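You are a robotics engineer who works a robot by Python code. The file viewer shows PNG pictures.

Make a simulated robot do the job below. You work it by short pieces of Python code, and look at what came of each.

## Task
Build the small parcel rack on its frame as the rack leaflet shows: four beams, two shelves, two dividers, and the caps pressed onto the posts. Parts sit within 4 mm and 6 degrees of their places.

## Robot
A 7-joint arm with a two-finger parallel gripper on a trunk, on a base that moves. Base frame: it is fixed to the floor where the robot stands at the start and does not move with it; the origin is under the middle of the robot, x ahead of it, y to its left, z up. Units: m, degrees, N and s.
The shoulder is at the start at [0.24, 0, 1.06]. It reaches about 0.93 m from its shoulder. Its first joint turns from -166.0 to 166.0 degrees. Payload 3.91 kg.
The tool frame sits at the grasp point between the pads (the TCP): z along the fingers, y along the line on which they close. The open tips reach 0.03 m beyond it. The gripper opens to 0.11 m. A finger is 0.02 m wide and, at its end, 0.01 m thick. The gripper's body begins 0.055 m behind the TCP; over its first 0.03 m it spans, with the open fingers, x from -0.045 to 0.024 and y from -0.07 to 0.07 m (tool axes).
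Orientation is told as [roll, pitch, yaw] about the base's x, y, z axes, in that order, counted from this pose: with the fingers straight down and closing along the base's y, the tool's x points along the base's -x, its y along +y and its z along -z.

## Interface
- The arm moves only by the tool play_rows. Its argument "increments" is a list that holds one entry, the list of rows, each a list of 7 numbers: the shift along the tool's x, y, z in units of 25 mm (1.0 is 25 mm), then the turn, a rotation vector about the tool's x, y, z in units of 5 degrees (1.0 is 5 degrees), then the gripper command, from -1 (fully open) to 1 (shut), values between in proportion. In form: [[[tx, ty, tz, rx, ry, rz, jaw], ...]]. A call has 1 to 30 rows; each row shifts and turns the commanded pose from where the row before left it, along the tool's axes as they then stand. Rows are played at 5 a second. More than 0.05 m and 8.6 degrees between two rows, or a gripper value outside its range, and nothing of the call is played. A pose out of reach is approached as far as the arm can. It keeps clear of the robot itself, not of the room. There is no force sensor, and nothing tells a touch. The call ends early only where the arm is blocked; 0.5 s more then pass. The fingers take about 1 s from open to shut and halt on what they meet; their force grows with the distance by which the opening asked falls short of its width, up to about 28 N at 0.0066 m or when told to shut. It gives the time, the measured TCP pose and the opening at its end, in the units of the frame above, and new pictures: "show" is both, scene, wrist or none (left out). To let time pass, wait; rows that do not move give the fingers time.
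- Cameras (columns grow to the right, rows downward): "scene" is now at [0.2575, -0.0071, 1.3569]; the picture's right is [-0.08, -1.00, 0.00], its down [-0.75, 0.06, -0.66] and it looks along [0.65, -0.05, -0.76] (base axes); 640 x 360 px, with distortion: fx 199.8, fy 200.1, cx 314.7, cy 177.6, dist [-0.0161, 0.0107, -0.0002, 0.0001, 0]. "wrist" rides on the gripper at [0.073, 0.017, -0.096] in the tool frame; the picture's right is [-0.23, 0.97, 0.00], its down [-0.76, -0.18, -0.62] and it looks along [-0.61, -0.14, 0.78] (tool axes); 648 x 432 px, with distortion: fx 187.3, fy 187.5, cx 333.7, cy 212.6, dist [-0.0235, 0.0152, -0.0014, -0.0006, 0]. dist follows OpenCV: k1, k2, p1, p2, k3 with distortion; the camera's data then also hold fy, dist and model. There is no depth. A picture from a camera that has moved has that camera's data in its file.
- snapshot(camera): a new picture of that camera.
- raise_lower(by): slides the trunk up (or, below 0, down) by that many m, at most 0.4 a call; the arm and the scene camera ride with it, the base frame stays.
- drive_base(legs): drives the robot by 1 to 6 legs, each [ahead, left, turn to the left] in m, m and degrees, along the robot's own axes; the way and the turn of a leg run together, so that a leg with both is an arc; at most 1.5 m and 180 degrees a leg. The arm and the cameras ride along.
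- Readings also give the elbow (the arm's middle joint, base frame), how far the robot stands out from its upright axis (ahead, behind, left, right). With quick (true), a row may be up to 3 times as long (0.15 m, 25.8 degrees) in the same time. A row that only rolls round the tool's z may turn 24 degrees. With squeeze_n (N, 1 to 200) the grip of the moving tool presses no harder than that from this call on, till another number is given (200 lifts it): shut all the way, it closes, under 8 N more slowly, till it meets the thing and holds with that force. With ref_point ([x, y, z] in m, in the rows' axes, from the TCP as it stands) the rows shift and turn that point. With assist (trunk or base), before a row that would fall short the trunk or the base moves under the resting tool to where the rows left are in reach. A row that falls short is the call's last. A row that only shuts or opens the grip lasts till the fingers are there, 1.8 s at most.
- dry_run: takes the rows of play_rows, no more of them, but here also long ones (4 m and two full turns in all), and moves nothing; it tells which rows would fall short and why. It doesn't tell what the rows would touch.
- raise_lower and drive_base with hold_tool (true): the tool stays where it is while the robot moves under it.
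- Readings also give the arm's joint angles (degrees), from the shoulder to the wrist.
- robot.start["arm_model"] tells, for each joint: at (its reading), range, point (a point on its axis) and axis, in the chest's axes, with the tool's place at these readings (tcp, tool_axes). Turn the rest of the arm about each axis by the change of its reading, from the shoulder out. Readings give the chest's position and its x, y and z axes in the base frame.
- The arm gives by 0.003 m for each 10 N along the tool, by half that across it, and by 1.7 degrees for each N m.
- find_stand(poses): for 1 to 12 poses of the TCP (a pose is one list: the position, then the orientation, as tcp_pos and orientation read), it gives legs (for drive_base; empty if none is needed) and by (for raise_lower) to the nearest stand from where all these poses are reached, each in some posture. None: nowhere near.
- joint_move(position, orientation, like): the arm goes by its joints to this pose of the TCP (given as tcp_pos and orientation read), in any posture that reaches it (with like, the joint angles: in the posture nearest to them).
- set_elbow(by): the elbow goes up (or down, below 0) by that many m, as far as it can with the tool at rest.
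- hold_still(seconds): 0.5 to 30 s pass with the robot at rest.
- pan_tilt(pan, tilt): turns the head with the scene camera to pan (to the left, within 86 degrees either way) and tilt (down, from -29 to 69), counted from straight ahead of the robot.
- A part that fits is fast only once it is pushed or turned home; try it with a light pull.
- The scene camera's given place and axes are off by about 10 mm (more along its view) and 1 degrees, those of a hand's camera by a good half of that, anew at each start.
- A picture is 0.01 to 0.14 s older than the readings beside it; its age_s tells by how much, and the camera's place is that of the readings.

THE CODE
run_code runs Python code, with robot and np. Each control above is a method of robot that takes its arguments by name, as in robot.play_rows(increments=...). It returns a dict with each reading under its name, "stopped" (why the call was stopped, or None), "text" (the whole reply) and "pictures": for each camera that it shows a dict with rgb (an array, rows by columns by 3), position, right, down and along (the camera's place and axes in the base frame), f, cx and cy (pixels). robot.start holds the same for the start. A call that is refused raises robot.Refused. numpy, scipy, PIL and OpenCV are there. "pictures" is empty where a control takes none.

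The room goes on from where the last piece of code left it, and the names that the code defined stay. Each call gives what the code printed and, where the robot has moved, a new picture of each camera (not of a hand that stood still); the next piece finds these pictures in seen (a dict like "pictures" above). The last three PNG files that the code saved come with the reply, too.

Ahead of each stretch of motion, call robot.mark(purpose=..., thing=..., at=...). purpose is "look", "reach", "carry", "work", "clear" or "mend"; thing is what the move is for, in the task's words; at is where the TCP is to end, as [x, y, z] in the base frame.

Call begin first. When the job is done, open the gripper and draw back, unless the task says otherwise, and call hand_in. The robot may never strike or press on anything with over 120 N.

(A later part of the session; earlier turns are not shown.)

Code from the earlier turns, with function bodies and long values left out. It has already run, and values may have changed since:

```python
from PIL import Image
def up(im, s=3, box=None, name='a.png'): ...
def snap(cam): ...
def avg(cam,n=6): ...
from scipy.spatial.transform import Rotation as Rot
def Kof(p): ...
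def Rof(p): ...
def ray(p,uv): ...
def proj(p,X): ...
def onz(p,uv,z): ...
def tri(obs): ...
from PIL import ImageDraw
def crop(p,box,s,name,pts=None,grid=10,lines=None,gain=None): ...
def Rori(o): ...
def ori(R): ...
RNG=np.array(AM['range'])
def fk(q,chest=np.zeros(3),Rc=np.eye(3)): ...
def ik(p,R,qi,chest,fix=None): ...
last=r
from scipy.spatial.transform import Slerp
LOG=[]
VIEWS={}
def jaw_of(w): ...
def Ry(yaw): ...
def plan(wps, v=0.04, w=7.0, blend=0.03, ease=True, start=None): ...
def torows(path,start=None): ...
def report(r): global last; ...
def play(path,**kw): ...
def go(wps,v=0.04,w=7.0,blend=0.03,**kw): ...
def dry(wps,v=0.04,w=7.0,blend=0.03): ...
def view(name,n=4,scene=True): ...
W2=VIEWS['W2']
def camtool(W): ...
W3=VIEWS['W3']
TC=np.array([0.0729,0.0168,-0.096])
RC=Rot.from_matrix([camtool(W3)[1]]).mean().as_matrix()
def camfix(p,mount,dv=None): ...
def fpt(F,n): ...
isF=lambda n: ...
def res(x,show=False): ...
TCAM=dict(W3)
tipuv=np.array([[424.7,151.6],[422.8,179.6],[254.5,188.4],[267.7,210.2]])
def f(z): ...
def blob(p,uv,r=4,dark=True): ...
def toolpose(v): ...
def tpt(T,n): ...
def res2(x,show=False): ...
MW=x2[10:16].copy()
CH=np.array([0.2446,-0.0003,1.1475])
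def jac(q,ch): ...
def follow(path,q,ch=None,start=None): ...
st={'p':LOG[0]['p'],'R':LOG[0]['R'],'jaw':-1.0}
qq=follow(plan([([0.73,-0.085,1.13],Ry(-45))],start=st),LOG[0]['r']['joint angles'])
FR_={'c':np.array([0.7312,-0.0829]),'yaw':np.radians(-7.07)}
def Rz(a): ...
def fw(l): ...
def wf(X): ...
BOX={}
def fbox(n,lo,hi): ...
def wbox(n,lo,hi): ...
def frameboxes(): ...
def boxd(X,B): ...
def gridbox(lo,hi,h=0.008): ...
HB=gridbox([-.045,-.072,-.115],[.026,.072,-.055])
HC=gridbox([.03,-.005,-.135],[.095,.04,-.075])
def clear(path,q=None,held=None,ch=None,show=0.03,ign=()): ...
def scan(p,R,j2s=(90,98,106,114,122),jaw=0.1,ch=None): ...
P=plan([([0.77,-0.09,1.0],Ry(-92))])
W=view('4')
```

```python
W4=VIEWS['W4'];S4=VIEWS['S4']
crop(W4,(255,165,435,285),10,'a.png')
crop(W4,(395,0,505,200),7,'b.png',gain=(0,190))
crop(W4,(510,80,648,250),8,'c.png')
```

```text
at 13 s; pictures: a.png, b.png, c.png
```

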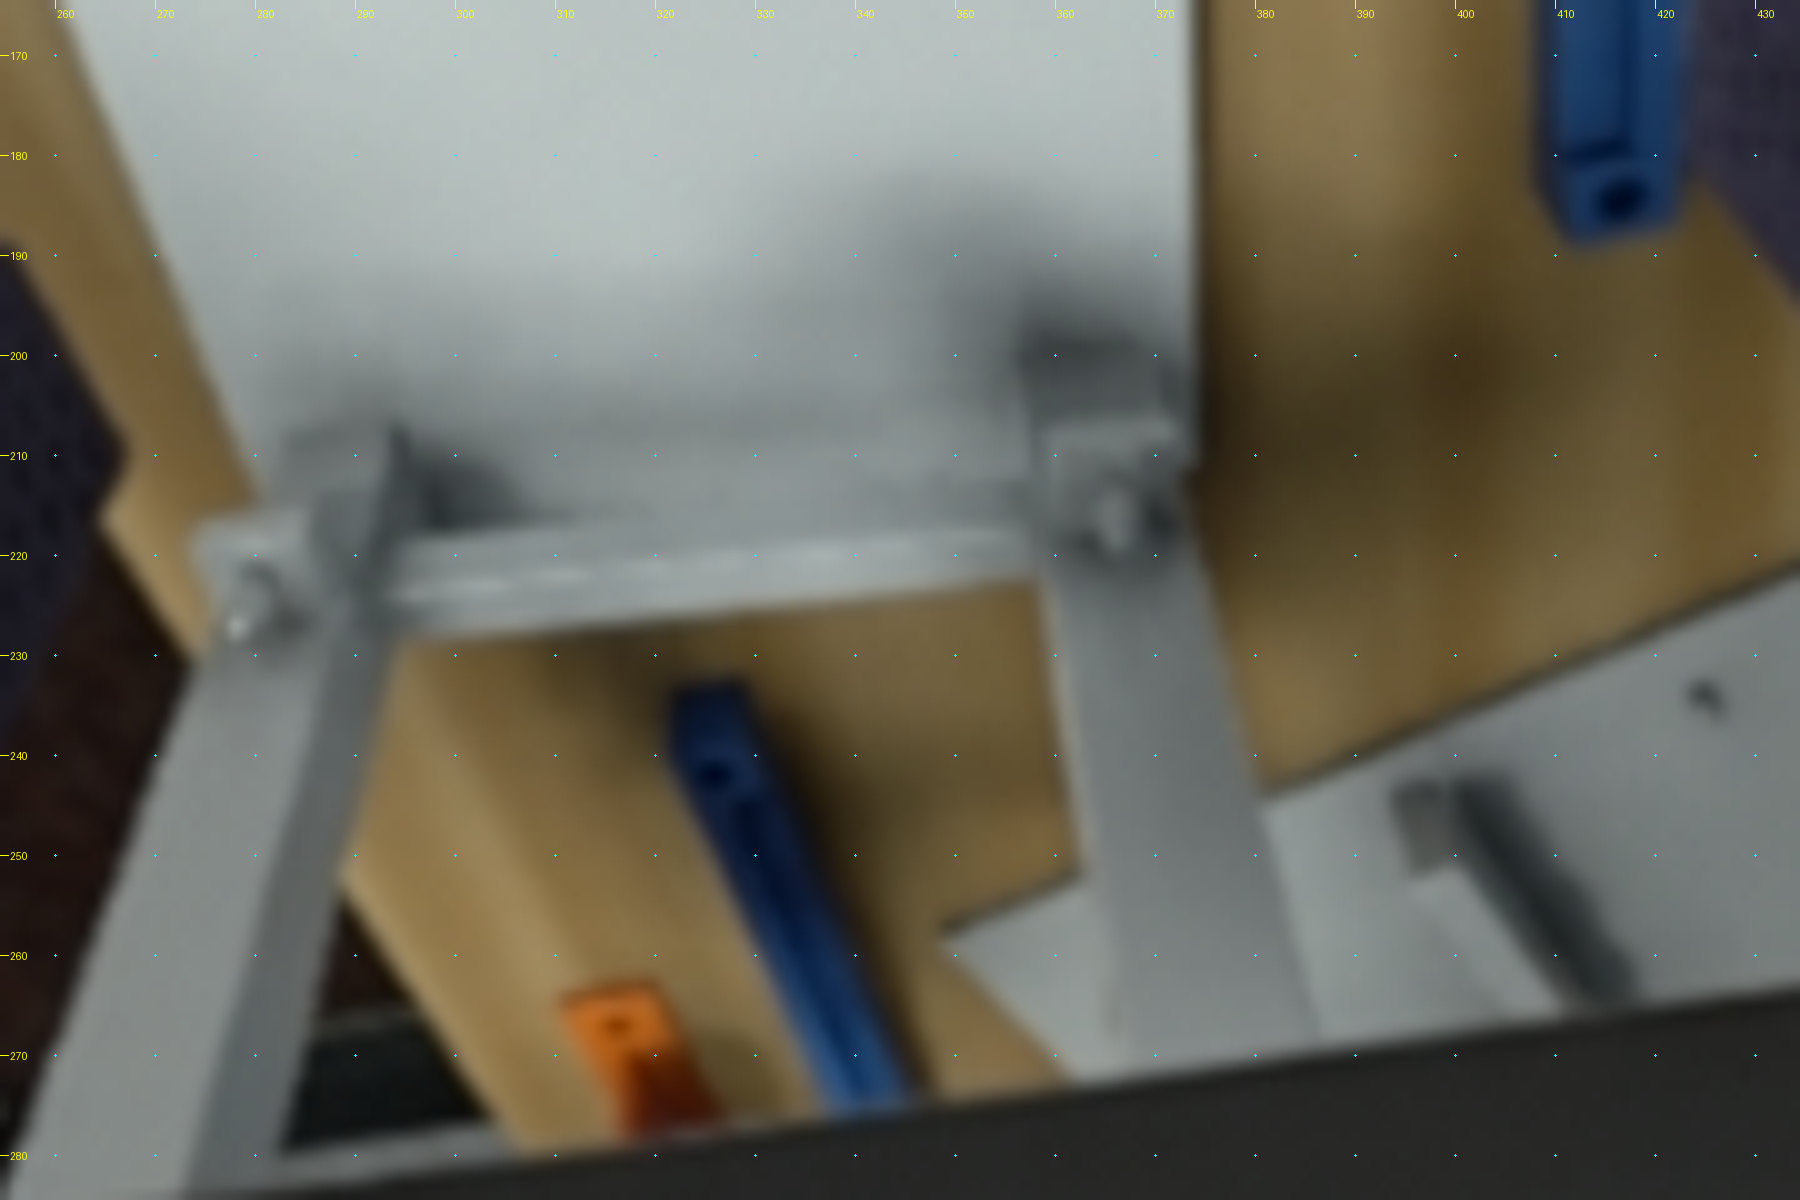

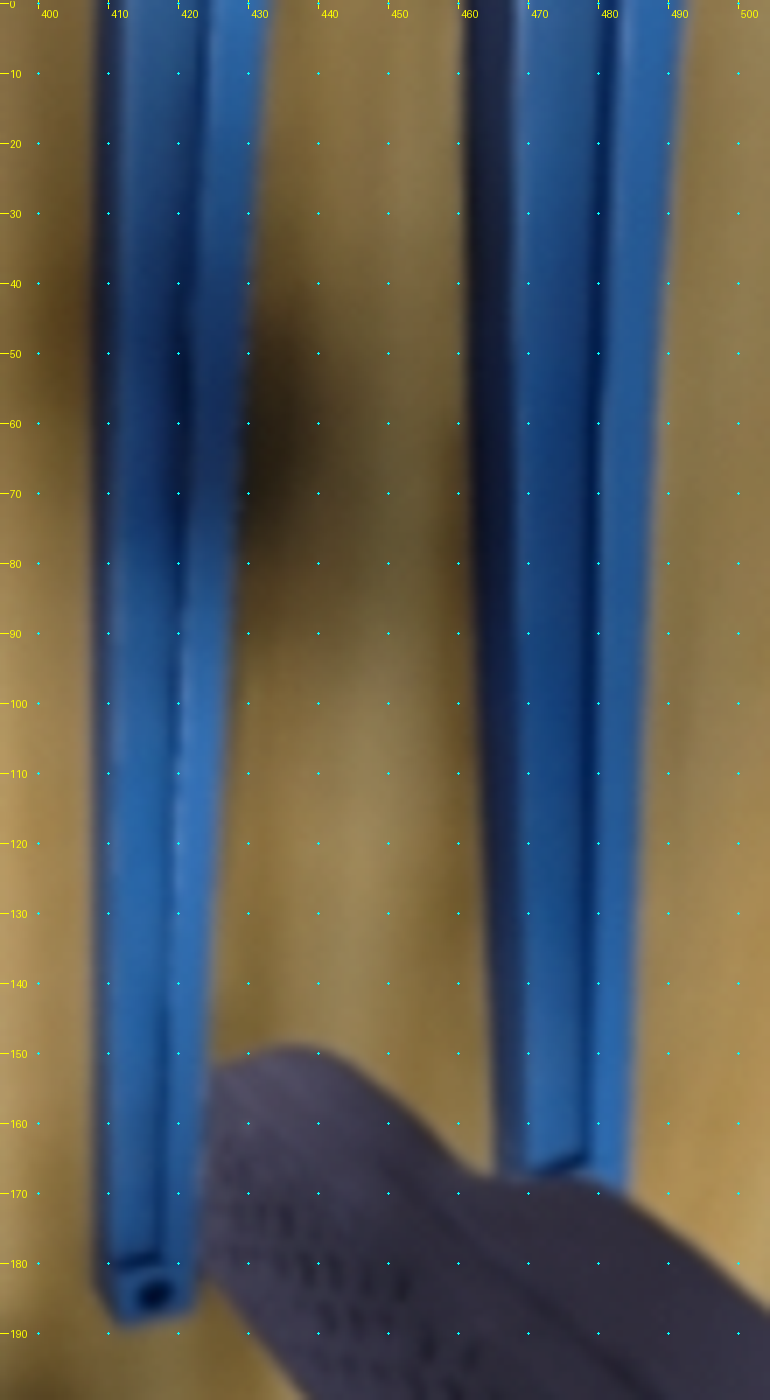

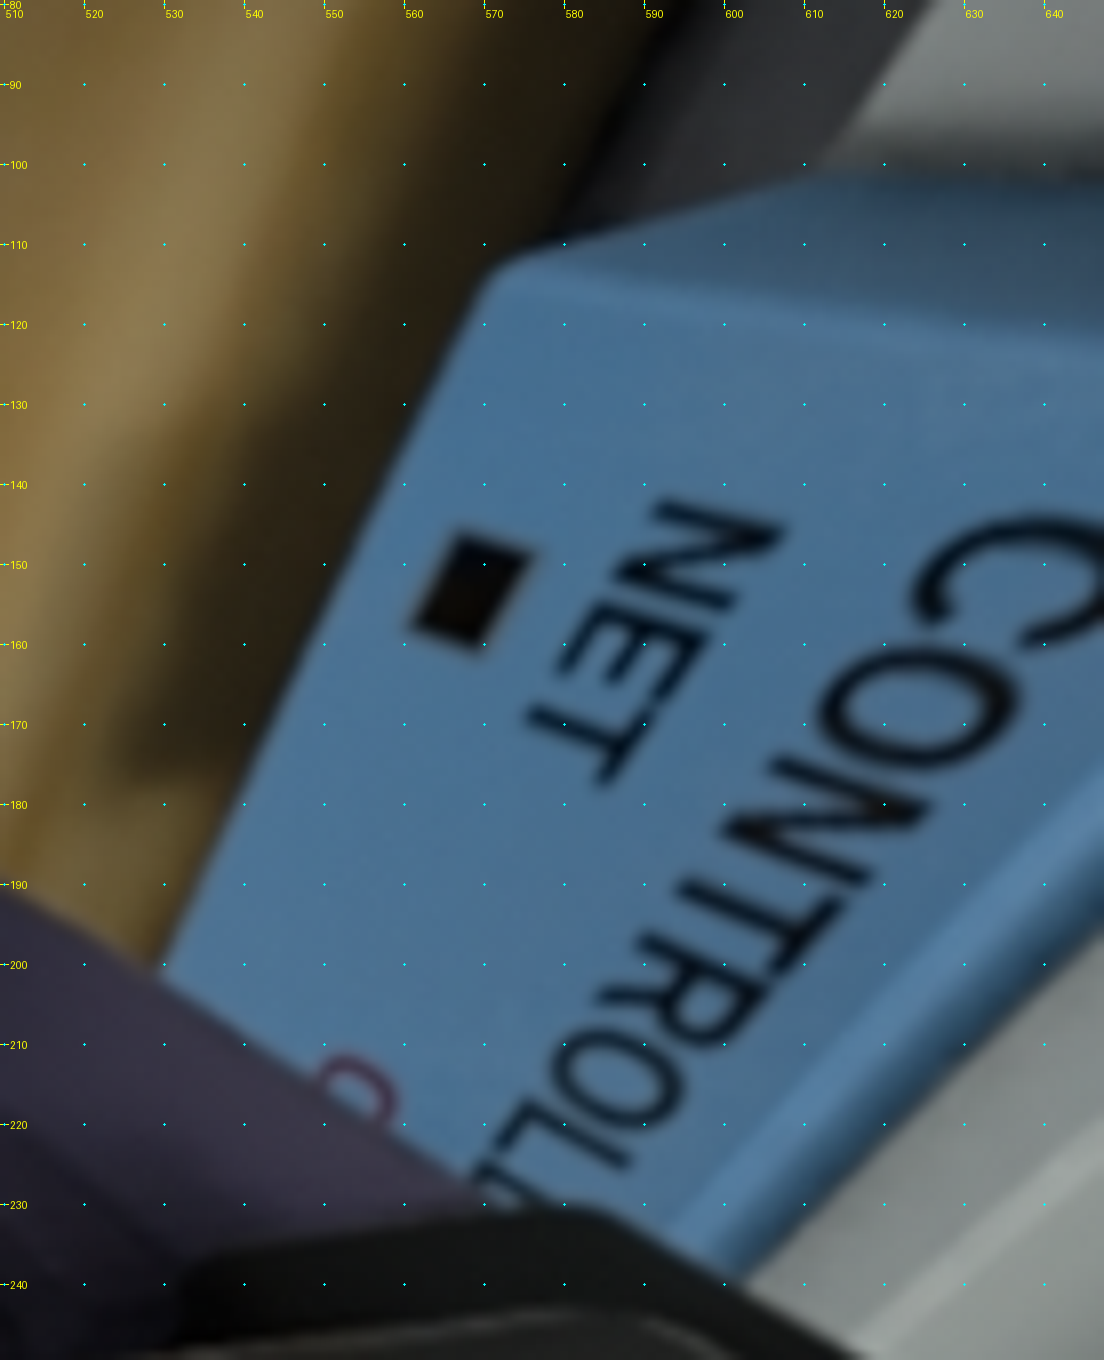

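```python
cW={k:camfix(VIEWS[k],MW) for k in ('W0','W1','W2','W3','W4')}
def T_(*o):
    X,e=tri([(cW[v],uv) for v,uv in o]); return np.round(wf(X),4),np.round(np.abs(e).max(),1)
print('upBL bracket top inner-front',T_(('W2',(358.7,197.8)),('W3',(468.3,72))))
print('upBL bracket top inner-back',T_(('W2',(361,210.5)),('W3',(478.5,87.7))))
print('upBL pin tip',T_(('W2',(365.5,209.3)),('W3',(491,73.5))))
print('upFR pin tip',T_(('W2',(148.7,159)),('W3',(229.7,185))))
print('upFR bracket top inner-front',T_(('W2',(156,147.7)),('W3',(229,173))))
print('loFR pin tip',T_(('W2',(210,128.7)),('W3',(263.7,146)),('W4',(278.2,227.2))))
print('loBR pin tip',T_(('W2',(247.5,184.5)),('W3',(323.7,184.7)),('W4',(366,218))))
print('loBR bracket top inner-back',T_(('W3',(329.8,183)),('W4',(372,207.5))))
print('brace up L',T_(('W2',(371.3,187.5)),('W3',(475,44))),T_(('W2',(378.7,186.3)),('W3',(487.7,32))))
print('brace lo L',T_(('W2',(362,156.7)),('W3',(424.3,52))),T_(('W2',(366.5,156)),('W3',(431,43.7))))
print('eye CR',tri([(cW['W4'],(416.6,184.4)),(cW['W3'],(356.3,191.7)),(cW['W2'],(274.3,207))]))
print('eye BL',tri([(cW['W4'],(326,241.8)),(cW['W3'],(272.8,185.6)),(cW['W2'],(198.3,157.8))]))
print('NET port',tri([(cW['W4'],(568.6,153.6)),(cW['W3'],(419,218.3)),(cW['W2'],(307.5,253.3))]))
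print('ctrl corner',tri([(cW['W4'],(571,113)),(cW['W3'],(429.5,203.3)),(cW['W2'],(320.5,246.3))]))
print('ctrl corner R',tri([(cW['W3'],(383.5,243.5)),(cW['W2'],(273,258))]))
print('blue corners on z .806',onz(cW['W4'],[(411.3,189.2),(422,187),(411,181.7)],0.806))
print(onz(cW['W4'],[(407.8,20)],0.783),onz(cW['W4'],[(411.7,20)],0.801),onz(cW['W4'],[(423.7,20),(432.3,20)],0.806))
# hand body's near corners
c=camfix(TCAM,MW)
for uv in [(585,243),(140,302)]:
    d=ray(c,uv)[0]; t=(0.024-c['position'][0])/d[0]; print(c['position']+t*d)
```

```text
upBL bracket top inner-front (array([0.0613, 0.1216, 0.9881]), np.float64(1.6))
upBL bracket top inner-back (array([0.08  , 0.1208, 0.9944]), np.float64(0.5))
upBL pin tip (array([0.0711, 0.128 , 1.0058]), np.float64(0.4))
upFR pin tip (array([-0.07  , -0.1269,  1.0091]), np.float64(0.2))
upFR bracket top inner-front (array([-0.0785, -0.1212,  0.9954]), np.float64(0.8))
loFR pin tip (array([-0.0703, -0.1278,  0.8622]), np.float64(0.2))
loBR pin tip (array([ 0.0676, -0.1329,  0.8468]), np.float64(3.2))
loBR bracket top inner-back (array([ 0.0798, -0.1209,  0.8452]), np.float64(0.2))
brace up L (array([0.0554, 0.1432, 0.9711]), np.float64(0.9)) (array([0.0578, 0.1554, 0.968 ]), np.float64(0.9))
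brace lo L (array([0.0547, 0.1436, 0.8436]), np.float64(0.3)) (array([0.0524, 0.1527, 0.8511]), np.float64(0.1))
eye CR (array([ 0.8787, -0.2196,  0.8008]), [array([0.3, 0.6]), array([ 0.2, -0. ]), array([ 0.1, -0.4])])
eye BL (array([ 0.6891, -0.3141,  0.8026]), [array([0.1, 0.3]), array([0.1, 0. ]), array([ 0.1, -0.3])])
NET port (array([ 1.0043, -0.1638,  0.8863]), [array([ 1.7, -0.2]), array([0.1, 0.1]), array([-0.2, -0.4])])
ctrl corner (array([ 1.0081, -0.1279,  0.8674]), [array([ 4.6, -2. ]), array([-0.2,  0. ]), array([-0.5, -0.6])])
ctrl corner R (array([ 1.0006, -0.2773,  0.8761]), [array([0.4, 0.1]), array([-0.3, -0.2])])
blue corners on z .806 [[ 0.8677 -0.2221  0.806 ]
 [ 0.8853 -0.2223  0.806 ]
 [ 0.8674 -0.2071  0.806 ]]
[[ 0.8735 -0.0114  0.783 ]] [[ 0.8721 -0.0135  0.801 ]] [[ 0.8824 -0.0171  0.806 ]
 [ 0.8909 -0.0195  0.806 ]]
[ 0.024   0.0532 -0.0562]
[ 0.024  -0.0525 -0.0564]
at 13 s; pictures: none, as the robot has not moved
```

```python
from scipy.ndimage import map_coordinates, gaussian_filter
PR={};PS={};P0={}
def par(n,v,s=None):
    PR[n]=float(v); P0[n]=float(v); PS[n]=s
for i,n in enumerate(['mx','my','mz','mrx','mry','mrz']): par(n,MW[i],0.02)
par('df',0,0.003)
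for n,v in dict(fx=.7312,fy=-.0829,fyaw=-.1234,a=.15,b=.07,w=.024,zt=1.056,ba=.172,bb=.092,zb=.794,ztab=.783,z1=.846,z2=.993,bl=.018,bw=.02,bt=.005,brw=.012,brh=.012,zr1=.846,zr2=.97).items(): par(n,v,0.01 if n!='fyaw' else 0.05)
for n,v in dict(BL=.272,BW=.02,BH=.021,Bstep=.005,Bwall=.007,Bend=.018,Beye=.128).items(): par(n,v,0.005)
for n,v in dict(thw=.0096,thy=.0555,tz=.03).items(): par(n,v,0.001)
def box(lo,hi): lo=np.array(lo,float);hi=np.array(hi,float); return np.minimum(lo,hi),np.maximum(lo,hi)
def m_frame(P):
    a,b,w=P['a'],P['b'],P['w']/2; B=[box([-P['bb'],-P['ba'],P['ztab']],[P['bb'],P['ba'],P['zb']])]
    for sy in (1,-1):
        for sx in (1,-1):
            B.append(box([sx*b-w,sy*a-w,P['zb']],[sx*b+w,sy*a+w,P['zt']]))
            for z in (P['z1'],P['z2']): B.append(box([sx*b-P['bw']/2,sy*(a-w),z-P['bt']],[sx*b+P['bw']/2,sy*(a-w-P['bl']),z]))
        for z in (P['zr1'],P['zr2']): B.append(box([-b+w,sy*a-P['brw']/2,z-P['brh']],[b-w,sy*a+P['brw']/2,z]))
    return B
def m_beam(P):   # long axis y, wall on +x, z from the underside
    L,W,H=P['BL']/2,P['BW']/2,P['BH']; e=L-P['Bend']
    return [box([-W,-e,0],[W-P['Bwall'],e,H-P['Bstep']]),box([W-P['Bwall'],-e,0],[W,e,H]),box([-W,e,0],[W,L,H]),box([-W,-L,0],[W,-e,H])]
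OBJ={}
OBJ['frame']=dict(model=m_frame,pose=lambda P,v:(np.array([P['fx'],P['fy'],0]),Rz(P['fyaw'])),views=None)
def ontable(name,model,x,y,yaw,views):
    par(name+'x',x,.02);par(name+'y',y,.02);par(name+'yaw',np.radians(yaw),.1)
    OBJ[name]=dict(model=model,pose=lambda P,v,n=name:(np.array([P[n+'x'],P[n+'y'],P['ztab']]),Rz(P[n+'yaw'])),views=views)
ontable('C',m_beam,.880,-.090,-1.5,['W2','W3','W4']); ontable('D',m_beam,.950,-.091,10,['W2','W3','W4'])
VP={}
def addview(v,sp=0.0007,sr=0.0015):
    W=VIEWS[v]; Rc=Rof(W)@RC.T; ps=[W['position']-Rc@TC]; Rs=[Rc]
    if 'read' in W:
        rd=W['read']; pt=np.array(rd['tcp_pos'])
        if np.linalg.norm(pt-ps[0])>4e-4: ps.append(pt); Rs.append(Rori(rd['orientation']))
        ps.append(W['cmd'][0]+CMDOFF); Rs.append(fk(np.array(rd['joint angles']))[1])
    VP[v]=(np.mean(ps,0),Rot.from_matrix(Rs).mean().as_matrix())
    for k in 'xyz': par(v+'d'+k,0,sp); par(v+'r'+k,0,sr)
CMDOFF=np.array([0.0004,-0.0005,-0.0003])
def tpose(P,v):
    p,R=VP[v]; return p+[P[v+'d'+k] for k in 'xyz'],Rot.from_rotvec([P[v+'r'+k] for k in 'xyz']).as_matrix()@R
def tcam(P):
    c=camfix(TCAM,np.array([P[n] for n in ('mx','my','mz','mrx','mry','mrz')])); c['f']=TCAM['f']*(1+P['df']); c['fy']=TCAM['fy']*(1+P['df']); return c
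def camat(P,p,R):
    c=tcam(P); c['position']=p+R@c['position']; c['right'],c['down'],c['along']=(R@Rof(c)).T; return c
def wcam(P,v):
    c=camat(P,*tpose(P,v)); c['rgb']=VIEWS[v]['rgb']; return c
EDG=[(i,j) for i in range(8) for j in range(i+1,8) if bin(i^j).count('1')==1]
BITS=np.array([[(i>>k)&1 for k in range(3)] for i in range(8)])
def corners(B): return np.array([lo+(hi-lo)*BITS for lo,hi in B])
def hits(o,X,lo,hi):
    d=X-o; d=np.where(np.abs(d)<1e-9,1e-9,d); t1=(lo-o)/d; t2=(hi-o)/d
    tn=np.minimum(t1,t2).max(1); tf=np.maximum(t1,t2).min(1); return (tn<tf)&(tf>0)&(tn<1)
def objs_in(v): return [n for n,o in OBJ.items() if o['views'] is None or v in o['views']]
def visible(P,v,X,c,eps=4e-4):
    ok=np.ones(len(X),bool)
    for n in objs_in(v):
        p,R=OBJ[n]['pose'](P,v); o=(c['position']-p)@R; Y=(X-p)@R
        for lo,hi in OBJ[n]['model'](P): ok&=~hits(o,Y,lo+eps,hi-eps)
    p,R=tpose(P,v); o=(c['position']-p)@R; Y=(X-p)@R; w=VIEWS[v]['read']['grip_width']/2 if 'read' in VIEWS[v] else .055
    for s in (1,-1):
        for lo,hi in (box([-.012,s*(w-.001),-.06],[.012,s*(w+.014),.033]),box([-.015,s*(w+.002),-.06],[.015,s*(w+.024),.006])): ok&=~hits(o,Y,lo,hi)
    ok&=~hits(o,Y,*box([-.05,-.08,-.08],[.027,.08,-.054]))
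    uv=proj(c,X); z=(X-c['position'])@np.array(c['along'])
    return ok&(z>0.02)&(uv[:,0]>4)&(uv[:,0]<643)&(uv[:,1]>4)&(uv[:,1]<427)&(z/np.linalg.norm(X-c['position'],axis=1)>0.4)
def samples(P,v,n,step=2.5):
    c=wcam(P,v); p,R=OBJ[n]['pose'](P,v); B=OBJ[n]['model'](P); C=corners(B); S=[]
    for bi in range(len(B)):
        for i,j in EDG:
            uv=proj(c,p+C[bi,[i,j]]@R.T); L=min(np.linalg.norm(uv[0]-uv[1]),500); m=int(L/step)
            if m<1: continue
            t=(np.arange(m)+.5)/m; t=t[(t*L>1.5)&((1-t)*L>1.5)]
            S+=[(bi,i,j,x) for x in t]
    S=np.array(S); b,i,j=S[:,:3].astype(int).T; t=S[:,3:]; Y=C[b,i]*(1-t)+C[b,j]*t
    # keep true convex edges only: exactly one of the four quadrants round the edge is solid
    ax=np.log2(i^j).astype(int); cnt=np.zeros(len(S),int); e1=np.eye(3)[(ax+1)%3]; e2=np.eye(3)[(ax+2)%3]
    for s1 in (1,-1):
        for s2 in (1,-1):
            Q=Y+3e-4*(s1*e1+s2*e2); cnt+=np.any([((Q>lo)&(Q<hi)).all(1) for lo,hi in B],0)
    X=p+Y@R.T; ok=(cnt==1)&visible(P,v,X,c)
    D=np.eye(3)[ax]@R.T; uv=proj(c,X); d=proj(c,X+1e-4*D)-uv; d/=np.linalg.norm(d,axis=1,keepdims=True)+1e-12
    return S[ok],uv[ok],np.c_[-d[ok,1],d[ok,0]]
def lin(v):
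    W=VIEWS[v]
    if 'lin' not in W: W['lin']=(W['rgb']/255.)**GAM
    return W['lin']
GAM=1.0
def match(v,uv,nrm,rng,thr=0.035):
    im=lin(v); s=np.arange(-rng-1.5,rng+1.51,0.25); tg=np.c_[nrm[:,1],-nrm[:,0]]; prof=0
    for o in (-1,0,1):
        Q=uv[:,None]+s[None,:,None]*nrm[:,None]+o*tg[:,None]
        prof=prof+np.stack([map_coordinates(im[...,k],[Q[...,1],Q[...,0]],order=1,mode='nearest') for k in range(3)],-1)/3
    g=np.linalg.norm(prof[:,4:]-prof[:,:-4],axis=2); g=gaussian_filter(g,(0,1.5),mode='nearest'); s=s[2:-2]
    k=g[:,1:-1].argmax(1)+1; I=np.arange(len(g)); a,b,c=g[I,k-1],g[I,k],g[I,k+1]
    off=s[k]+0.25*0.5*(a-c)/np.minimum(a-2*b+c,-1e-9)
    return off,(b>thr)&(np.abs(off)<rng)&(b>=a)&(b>=c),b
PTS=[]  # (view, function(P)->world point, uv, sigma)
def objpt(n,f): return lambda P,v:(lambda pr:pr[0]+pr[1]@np.array(f(P)))(OBJ[n]['pose'](P,v))
def freept(n,obs,sig=0.4):
    X,_=tri([(wcam(PR,v),uv) for v,uv in obs.items()])
    for k in range(3): par(n+'xyz'[k],X[k],None)
    for v,uv in obs.items(): PTS.append((v,lambda P,v,n=n:np.array([P[n+k] for k in 'xyz']),uv,sig))
def getm(views,objs,rng):
    M=[]
    for v in views:
        allS={n:samples(PR,v,n) for n in objs_in(v)}
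        U=np.vstack([a[1] for a in allS.values()]); N=np.vstack([a[2] for a in allS.values()])
        for n,(S,uv,nr) in allS.items():
            if (objs is not None and n not in objs) or not len(S): continue
            off,ok,g=match(v,uv,nr,rng)
            d=U[None]-uv[:,None]; dn=np.abs((d*nr[:,None]).sum(2)); dt=np.abs(d[...,0]*nr[:,None,1]-d[...,1]*nr[:,None,0])
            near=((dn>0.35)&(dn<MINSEP)&(dt<1.6)).any(1); ok&=~near
            if ok.sum(): M.append((v,n,S[ok],uv[ok]+off[ok,None]*nr[ok],nr[ok]))
    return M
MINSEP=2.5
def eres(P,M):
    cams={}; Cs={}; out=[]
    for v,n,S,uv,nr in M:
        if v not in cams: cams[v]=wcam(P,v)
        if n not in Cs: Cs[n]=corners(OBJ[n]['model'](P))
        p,R=OBJ[n]['pose'](P,v); C=Cs[n]; b,i,j=S[:,:3].astype(int).T; t=S[:,3:]
        out.append(((proj(cams[v],p+(C[b,i]*(1-t)+C[b,j]*t)@R.T)-uv)*nr).sum(1))
    return out,cams
def fit(views,names,objs=None,rngs=(2.5,1.5,1.2),sig=0.8,tipc=False,verbose=True):
    global COV
    pts=[q for q in PTS if q[0] in views]
    for rng in rngs:
        M=getm(views,objs,rng)
        def f(x):
            P=dict(PR); P.update(zip(names,x)); e,cams=eres(P,M); e=[k/sig for k in e]
            for v,fn,uv,s in pts:
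                if v not in cams: cams[v]=wcam(P,v)
                e.append((proj(cams[v],fn(P,v))[0]-uv)/s)
            if tipc: e.append((proj(tcam(P),[tpt([P['thw'],P['thy'],P['tz']],'t%d'%i) for i in range(4)])-tipuv).ravel()/0.5)
            e=np.concatenate(e); e=np.sign(e)*np.sqrt(2*np.sqrt(1+(e/0.6)**2)-2)*0.6
            return np.r_[e,[(P[n]-P0[n])/PS[n] for n in names if PS[n]]]
        x=np.array([PR[n] for n in names])
        for it in range(4):
            r=f(x); J=np.stack([(f(x+1e-6*np.eye(len(x))[k])-r)/1e-6 for k in range(len(x))],1)
            H=J.T@J; x=x-np.linalg.solve(H+1e-3*np.eye(len(x)),J.T@r)
        PR.update(zip(names,map(float,x)))
    COV=dict(zip(names,np.sqrt(np.diag(np.linalg.inv(H+1e-3*np.eye(len(x)))))))
    if verbose:
        e,cams=eres(PR,M); print(' '.join('%s/%s n%d rms%.2f;'%(m[0],m[1],len(k),k.std()) for m,k in zip(M,e)))
        bad=[(v,uv,np.round(proj(wcam(PR,v),fn(PR,v))[0]-uv,1).tolist()) for v,fn,uv,s in pts]; print('pts',[b for b in bad if np.abs(b[2]).max()>0.6])
    return M
def showp(names): print(' '.join('%s=%.2f(%.2f)'%(n,*((np.degrees(PR[n]),np.degrees(COV.get(n,0))) if ('yaw' in n or n[-2:] in('rx','ry','rz')) else (PR[n]*1000,COV.get(n,0)*1000))) for n in names))
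def overlay(v,bx,s,name,M=None,gain=None,extra=None):
    crop(VIEWS[v],bx,s,name,grid=0,gain=gain); I=Image.open(name); d=ImageDraw.Draw(I); f=lambda u:((u[0]-bx[0]+.5)*s,(u[1]-bx[1]+.5)*s)
    for n in objs_in(v):
        for u in samples(PR,v,n,step=1.0)[1]: X,Y=f(u); d.ellipse([X-1,Y-1,X+1,Y+1],fill=(255,0,0))
    for m in (M or []):
        if m[0]==v:
            for u in m[3]: X,Y=f(u); d.ellipse([X-1.5,Y-1.5,X+1.5,Y+1.5],fill=(0,255,0))
    if extra is not None:
        for u in proj(wcam(PR,v),extra): X,Y=f(u); d.line([X-6,Y,X+6,Y],fill=(255,255,0)); d.line([X,Y-6,X,Y+6],fill=(255,255,0))
    I.save(name)
WV=['W1','W2','W3','W4']
for v in WV: addview(v)
eye=lambda n,s:objpt(n,lambda P:[0,s*P['Beye'],P['BH']])
for v,n,s,uv in [('W3','C',1,(440.3,92.6)),('W3','C',-1,(356.3,191.7)),('W4','C',-1,(416.6,184.4)),('W2','C',-1,(274.3,207)),('W3','D',1,(453.8,108.2)),('W3','D',-1,(385.3,207.3)),('W2','D',-1,(290.7,230.3))]: PTS.append((v,eye(n,s),uv,0.4))
freept('net',{'W4':(568.6,153.6),'W3':blob(W3,(419,218.3),3),'W2':blob(W2,(307.5,253.3),3)})
freept('btn',{'W2':(378,247.3),'W3':(522,150.5),'W1':(298.7,274.7)})
freept('eB',{'W4':(326,241.8),'W3':(272.8,185.6),'W2':(198.3,157.8)})
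import time; t0=time.time()
M=fit(WV,list(PR),tipc=True,rngs=(3,2,1.3)); print(time.time()-t0); showp(PR)
overlay('W3',(180,0,640,290),4,'a.png',M); overlay('W4',(190,0,510,290),4,'b.png',M); overlay('W2',(60,50,420,270),5,'c.png',M)
```

```text
W1/frame n241 rms0.33; W2/frame n445 rms0.32; W2/C n17 rms0.23; W2/D n2 rms0.39; W3/frame n621 rms0.41; W3/C n74 rms0.15; W3/D n93 rms0.20; W4/frame n405 rms0.22; W4/C n222 rms0.20; W4/D n279 rms0.13;
pts []
10.463713884353638
mx=-2.06(0.31) my=0.30(0.67) mz=19.39(1.45) mrx=0.49(0.06) mry=-0.18(0.10) mrz=0.09(0.11) df=1.60(1.28) fx=731.81(0.53) fy=-82.44(0.63) fyaw=-7.11(0.14) a=149.36(0.36) b=69.79(0.19) w=23.43(0.09) zt=1054.47(1.50) ba=170.41(0.89) bb=91.74(0.27) zb=789.76(1.78) ztab=782.58(2.66) z1=846.62(1.87) z2=992.30(1.58) bl=17.16(0.22) bw=19.94(0.41) bt=6.21(0.62) brw=11.19(0.15) brh=14.50(0.27) zr1=849.46(1.64) zr2=967.18(1.54) BL=270.50(1.79) BW=18.40(0.37) BH=18.84(0.77) Bstep=4.99(0.72) Bwall=7.75(0.13) Bend=14.80(1.16) Beye=128.42(0.84) thw=9.68(0.21) thy=55.78(0.59) tz=29.93(0.97) Cx=881.36(0.99) Cy=-88.77(1.00) Cyaw=-1.54(0.16) Dx=951.03(1.45) Dy=-90.02(1.14) Dyaw=10.11(0.16) W1dx=0.10(0.63) W1rx=-0.02(0.07) W1dy=-0.19(0.64) W1ry=-0.02(0.07) W1dz=0.22(0.59) W1rz=0.00(0.07) W2dx=-0.06(0.47) W2rx=0.02(0.06) W2dy=-0.13(0.45) W2ry=-0.02(0.06) W2dz=0.33(0.43) W2rz=-0.05(0.05) W3dx=0.11(0.46) W3rx=-0.00(0.06) W3dy=0.34(0.47) W3ry=0.03(0.06) W3dz=0.08(0.41) W3rz=0.11(0.05) W4dx=-0.10(0.59) W4rx=0.02(0.07) W4dy=0.03(0.52) W4ry=-0.02(0.07) W4dz=-0.58(0.51) W4rz=-0.06(0.06) netx=991.52(4.02) nety=-157.50(2.52) netz=895.42(3.92) btnx=989.66(2.37) btny=31.50(1.13) btnz=933.28(2.51) eBx=689.38(0.98) eBy=-313.83(2.50) eBz=799.56(3.25)
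at 13 s; pictures: a.png, b.png, c.png
```

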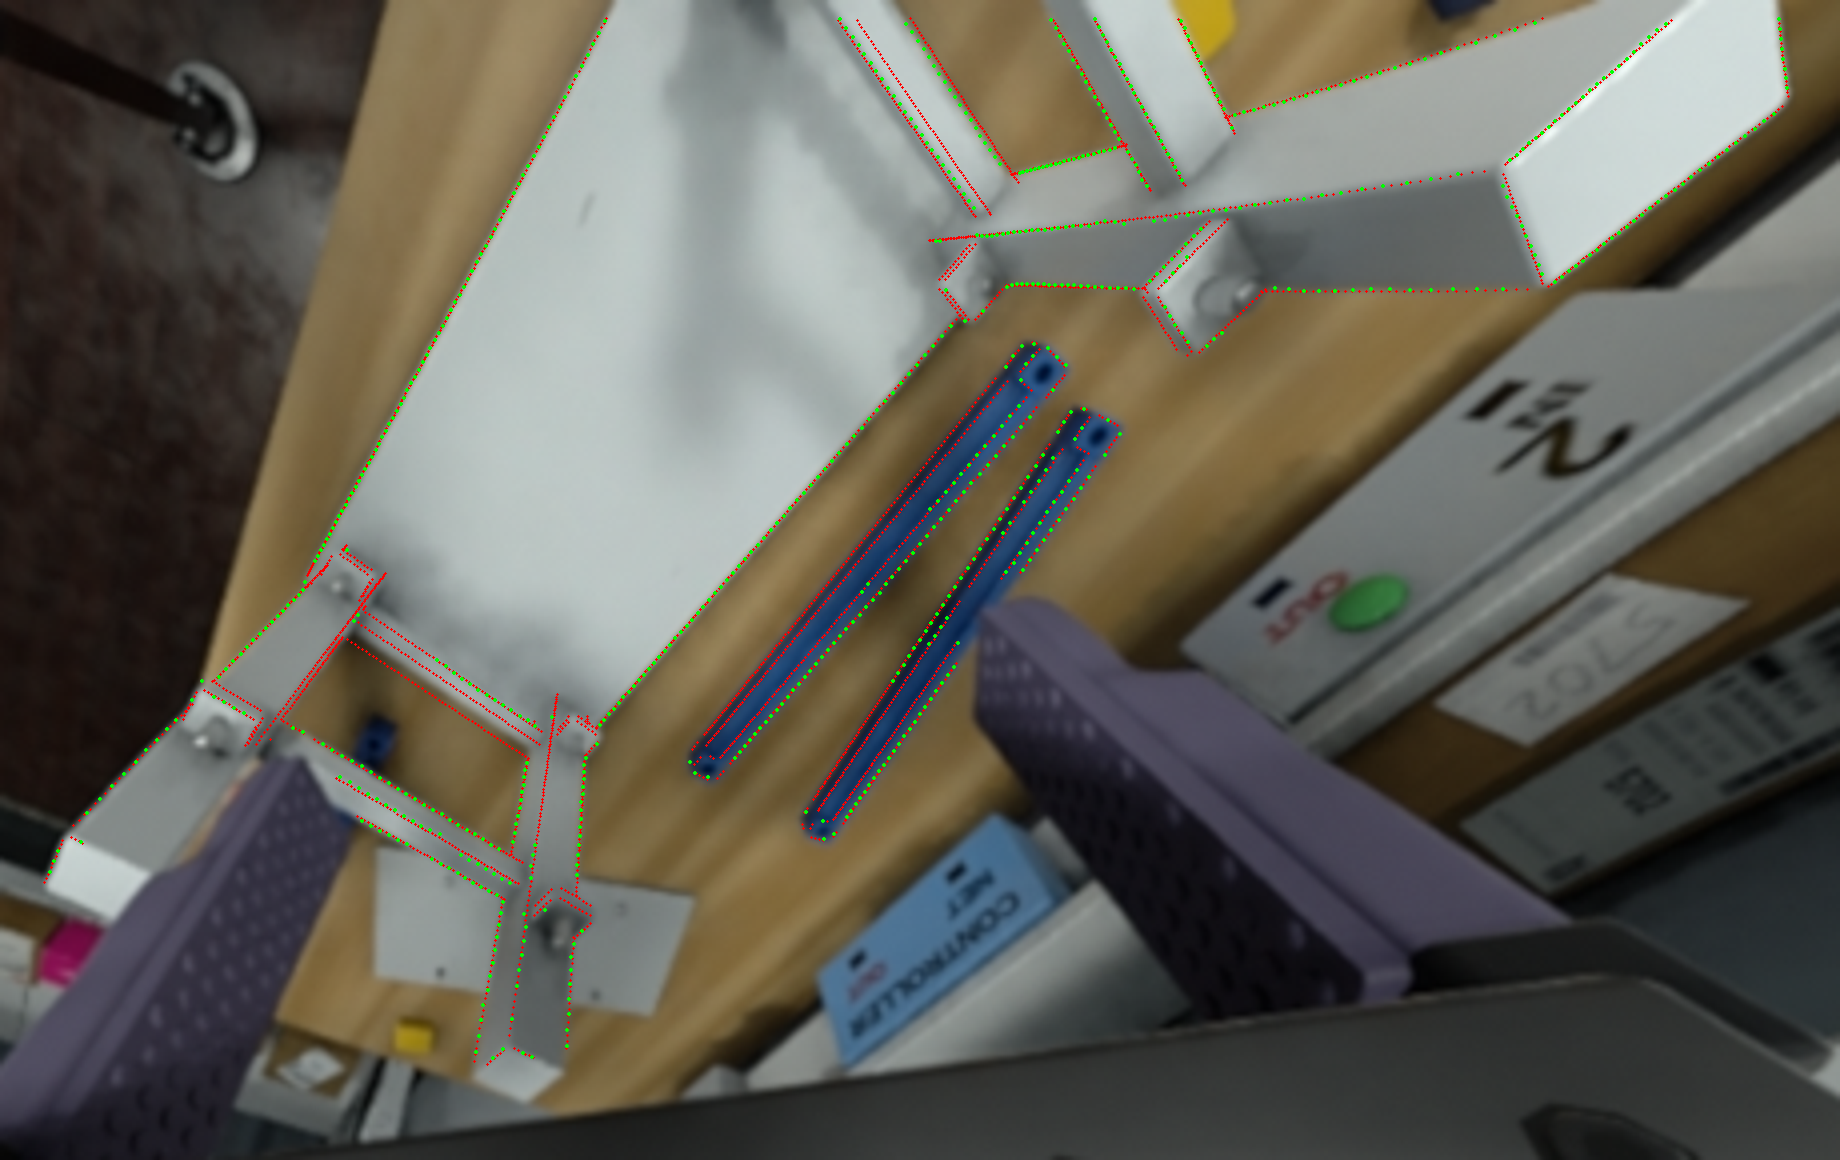

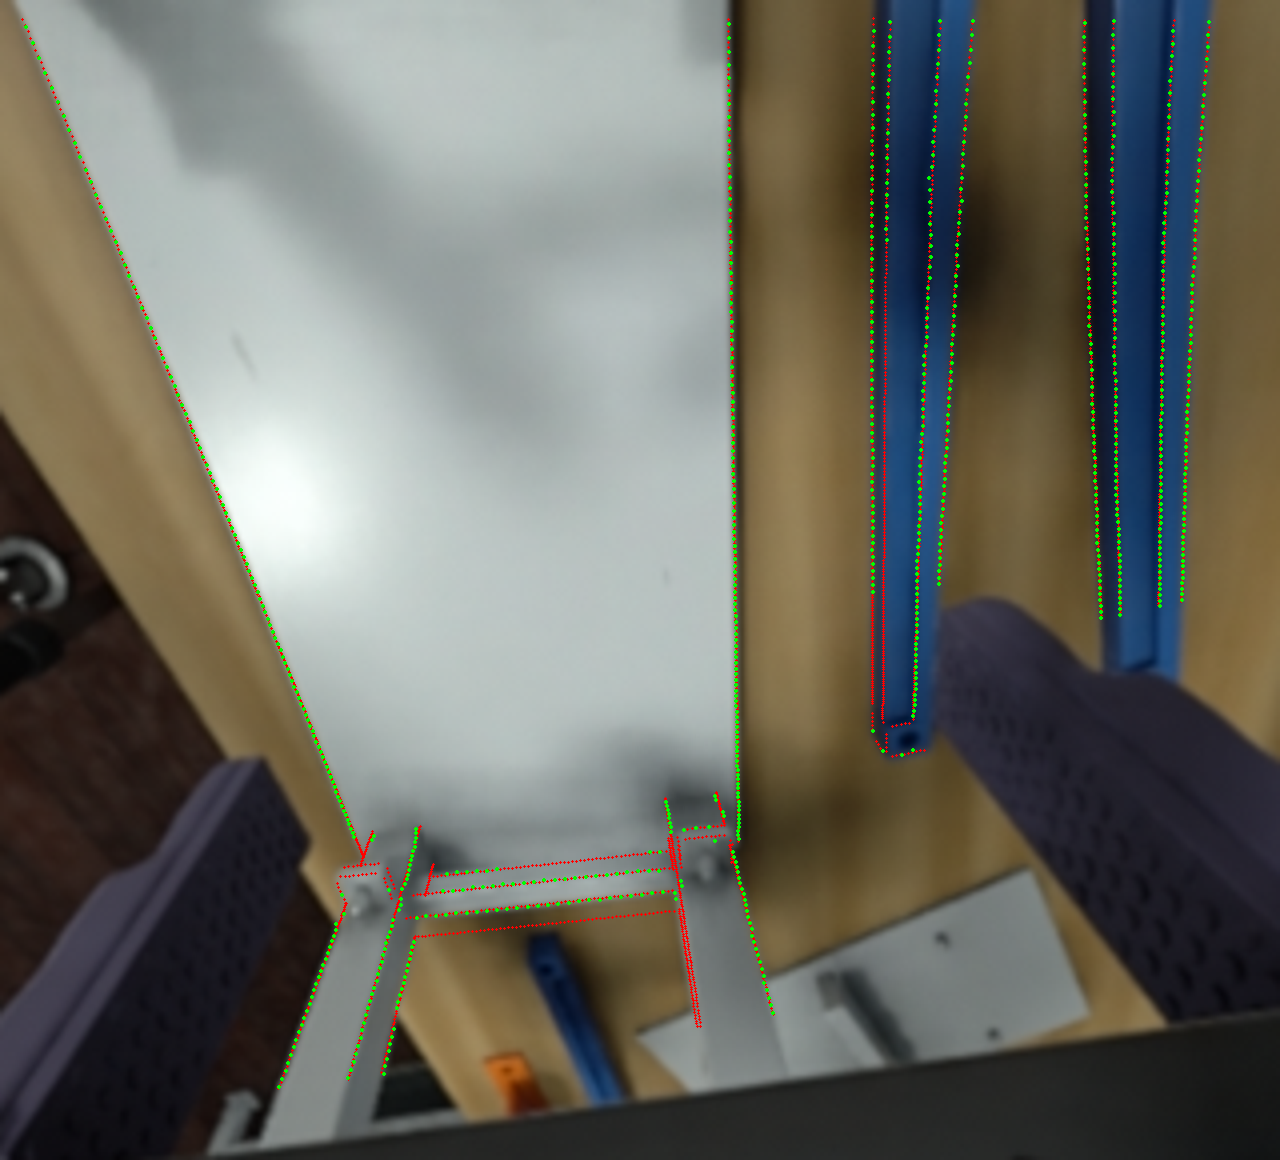

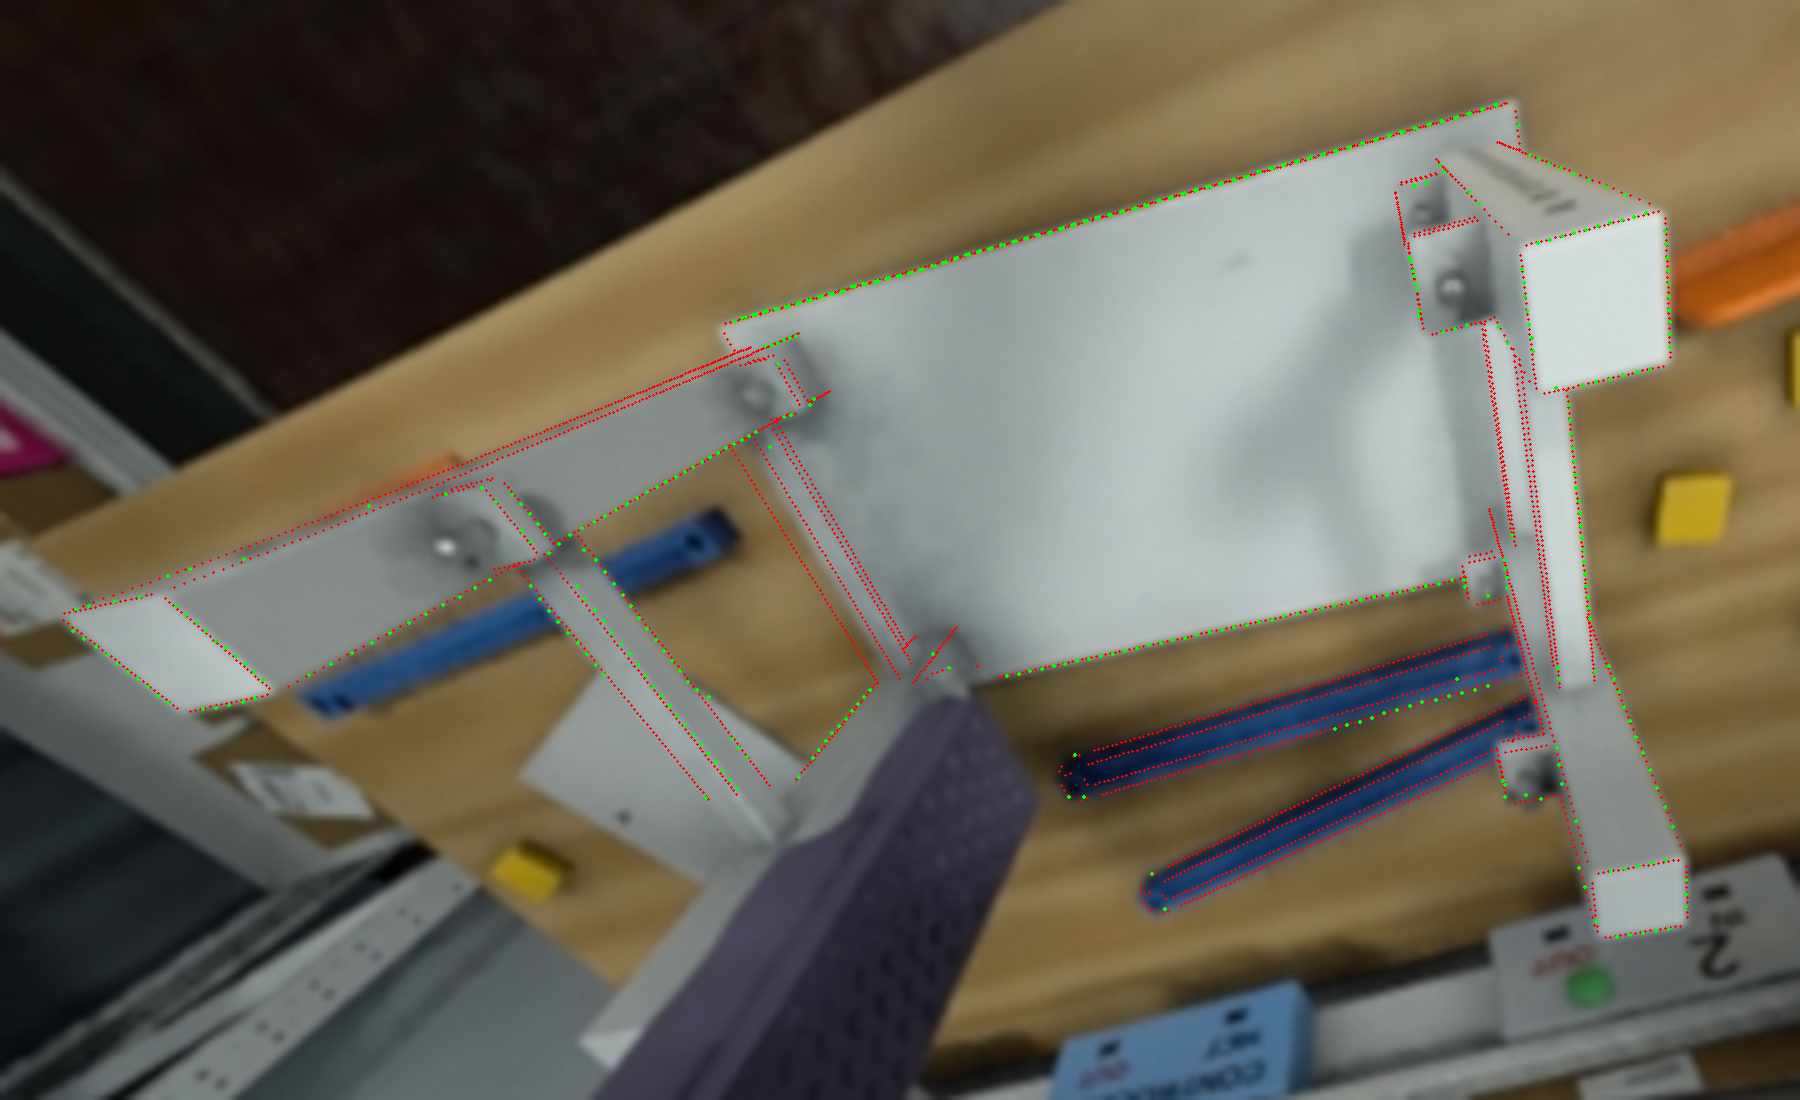

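```python
par('zr1',0.832,0.01)
print(T_(('W2',(362,156.7)),('W3',(424.3,52))))
for z in (0.82,0.825,0.83,0.835,0.84):
    PR['zr1']=z; c=wcam(PR,'W4'); p,R=OBJ['frame']['pose'](PR,'W4'); print(z,proj(c,p+np.array([[0,-.1437,z],[0,-.155,z]])@R.T).round(1).tolist())
PR['zr1']=0.832
M=fit(WV,list(PR),tipc=True,rngs=(2.5,1.5,1.2)); showp([n for n in PR if n[0]!='W'])
overlay('W4',(255,165,435,285),8,'a.png',M)
def syncframe():
    FR_['c']=np.array([PR['fx'],PR['fy']]); FR_['yaw']=PR['fyaw']; frameboxes()
syncframe()
def q_elbow(dz,q=None):
    q=np.array(last['joint angles'] if q is None else q,float); p,R,pts,_=fk(q,CH); z=pts[3][2]+dz
    j2=90+np.degrees(np.arcsin((z-CH[2])/0.3617))-2
    for _ in range(4):
        q,e=ik(p,R,q,CH,(1,j2)); j2+=np.degrees((z-fk(q,CH)[2][3][2])/0.34)
    return q
Cp=np.array([PR['Cx'],PR['Cy'],0]); RCg=Ry(-90+np.degrees(PR['Cyaw']))
wp=[(Cp+[-.09,0,0.88],RCg,jaw_of(0.06)),(Cp+[0,0,0.85],RCg,jaw_of(0.045)),(Cp+[0,0,0.816],)]
for dz in (0.04,0.06,0.08):
    q=q_elbow(dz); print(dz,np.round(q)); clear(plan(wp,blend=[0.04,0]),q,show=0.04)
```

```text
(array([0.0547, 0.1436, 0.8436]), np.float64(0.3))
0.82 [[324.6, 214.5], [325.7, 219.4]]
0.825 [[324.5, 216.3], [325.6, 221.2]]
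0.83 [[324.4, 218.1], [325.5, 223.0]]
0.835 [[324.3, 220.0], [325.4, 224.9]]
0.84 [[324.1, 221.9], [325.3, 226.8]]
W1/frame n233 rms0.32; W2/frame n475 rms0.27; W2/C n18 rms0.26; W2/D n13 rms0.12; W3/frame n650 rms0.29; W3/C n104 rms0.18; W3/D n117 rms0.21; W4/frame n403 rms0.23; W4/C n264 rms0.22; W4/D n283 rms0.14;
pts []
mx=-2.07(0.31) my=0.18(0.67) mz=19.67(1.45) mrx=0.45(0.06) mry=-0.16(0.10) mrz=0.09(0.11) df=1.42(1.26) fx=732.05(0.53) fy=-82.50(0.63) fyaw=-7.11(0.14) a=149.46(0.36) b=69.80(0.19) w=23.43(0.08) zt=1053.97(1.50) ba=171.16(1.55) bb=91.64(0.27) zb=790.11(1.78) ztab=782.70(2.54) z1=846.80(2.20) z2=991.74(1.57) bl=17.20(0.22) bw=20.12(0.41) bt=6.11(0.63) brw=11.66(0.15) brh=14.11(0.29) zr1=836.97(1.64) zr2=966.57(1.54) BL=271.00(1.88) BW=18.54(0.36) BH=18.55(0.73) Bstep=4.96(0.70) Bwall=7.76(0.12) Bend=10.52(0.91) Beye=128.53(0.80) thw=9.66(0.21) thy=55.69(0.59) tz=29.93(0.97) Cx=881.52(0.97) Cy=-89.11(0.99) Cyaw=-1.49(0.16) Dx=951.27(1.39) Dy=-90.19(1.13) Dyaw=10.17(0.16) netx=990.15(3.99) nety=-156.83(2.50) netz=896.95(3.88) btnx=990.00(2.37) btny=31.52(1.13) btnz=932.94(2.51) eBx=689.76(0.96) eBy=-313.22(2.36) eBz=800.43(3.06)
0.04 [ 71. 110. -94. 116. -73.  78. -45.]
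8 rows; q end [  52.   93. -111.   90.  -87.   69.  -51.] elbow [ 0.5925 -0.2636  1.1508] limit margins [ 94.  15.  36.  31.  77.  39. 121.]
    [('fore', 'postFR', 10, 7), ('cam', 'upbrBL', 17, 4), ('fore', 'postBR', 18, 7), ('fing', 'base', 23, 7), ('body', 'ctrl', 31, 6), ('fore', 'ledge', 32, 5), ('elbow', 'postFR', 37, 7), ('wrist', 'ledge', 37, 5), ('cam', 'postBL', 38, 4), ('fore', 'upbrBR', 40, 7)]
0.06 [ 70. 114. -96. 116. -70.  74. -46.]
8 rows; q end [  51.   95. -114.   90.  -84.   66.  -52.] elbow [ 0.5966 -0.2591  1.165 ] limit margins [ 95.  11.  33.  31.  80.  42. 120.]
    [('cam', 'upbrBL', 17, 4), ('fore', 'postFR', 21, 7), ('fore', 'postBR', 21, 7), ('fing', 'base', 23, 7), ('body', 'ctrl', 31, 6), ('fore', 'ledge', 32, 5), ('wrist', 'ledge', 37, 5), ('cam', 'postBL', 38, 4)]
0.08 [ 70. 118. -99. 116. -68.  71. -48.]
8 rows; q end [  50.   98. -117.   90.  -81.   63.  -52.] elbow [ 0.6009 -0.2535  1.1792] limit margins [ 95.   7.  30.  31.  83.  46. 120.]
    [('cam', 'upbrBL', 17, 4), ('fing', 'base', 23, 7), ('fore', 'postBR', 25, 7), ('body', 'ctrl', 31, 6), ('fore', 'postFR', 32, 7), ('fore', 'ledge', 32, 5), ('wrist', 'ledge', 37, 5), ('cam', 'postBL', 38, 4)]
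at 13 s; pictures: a.png
```

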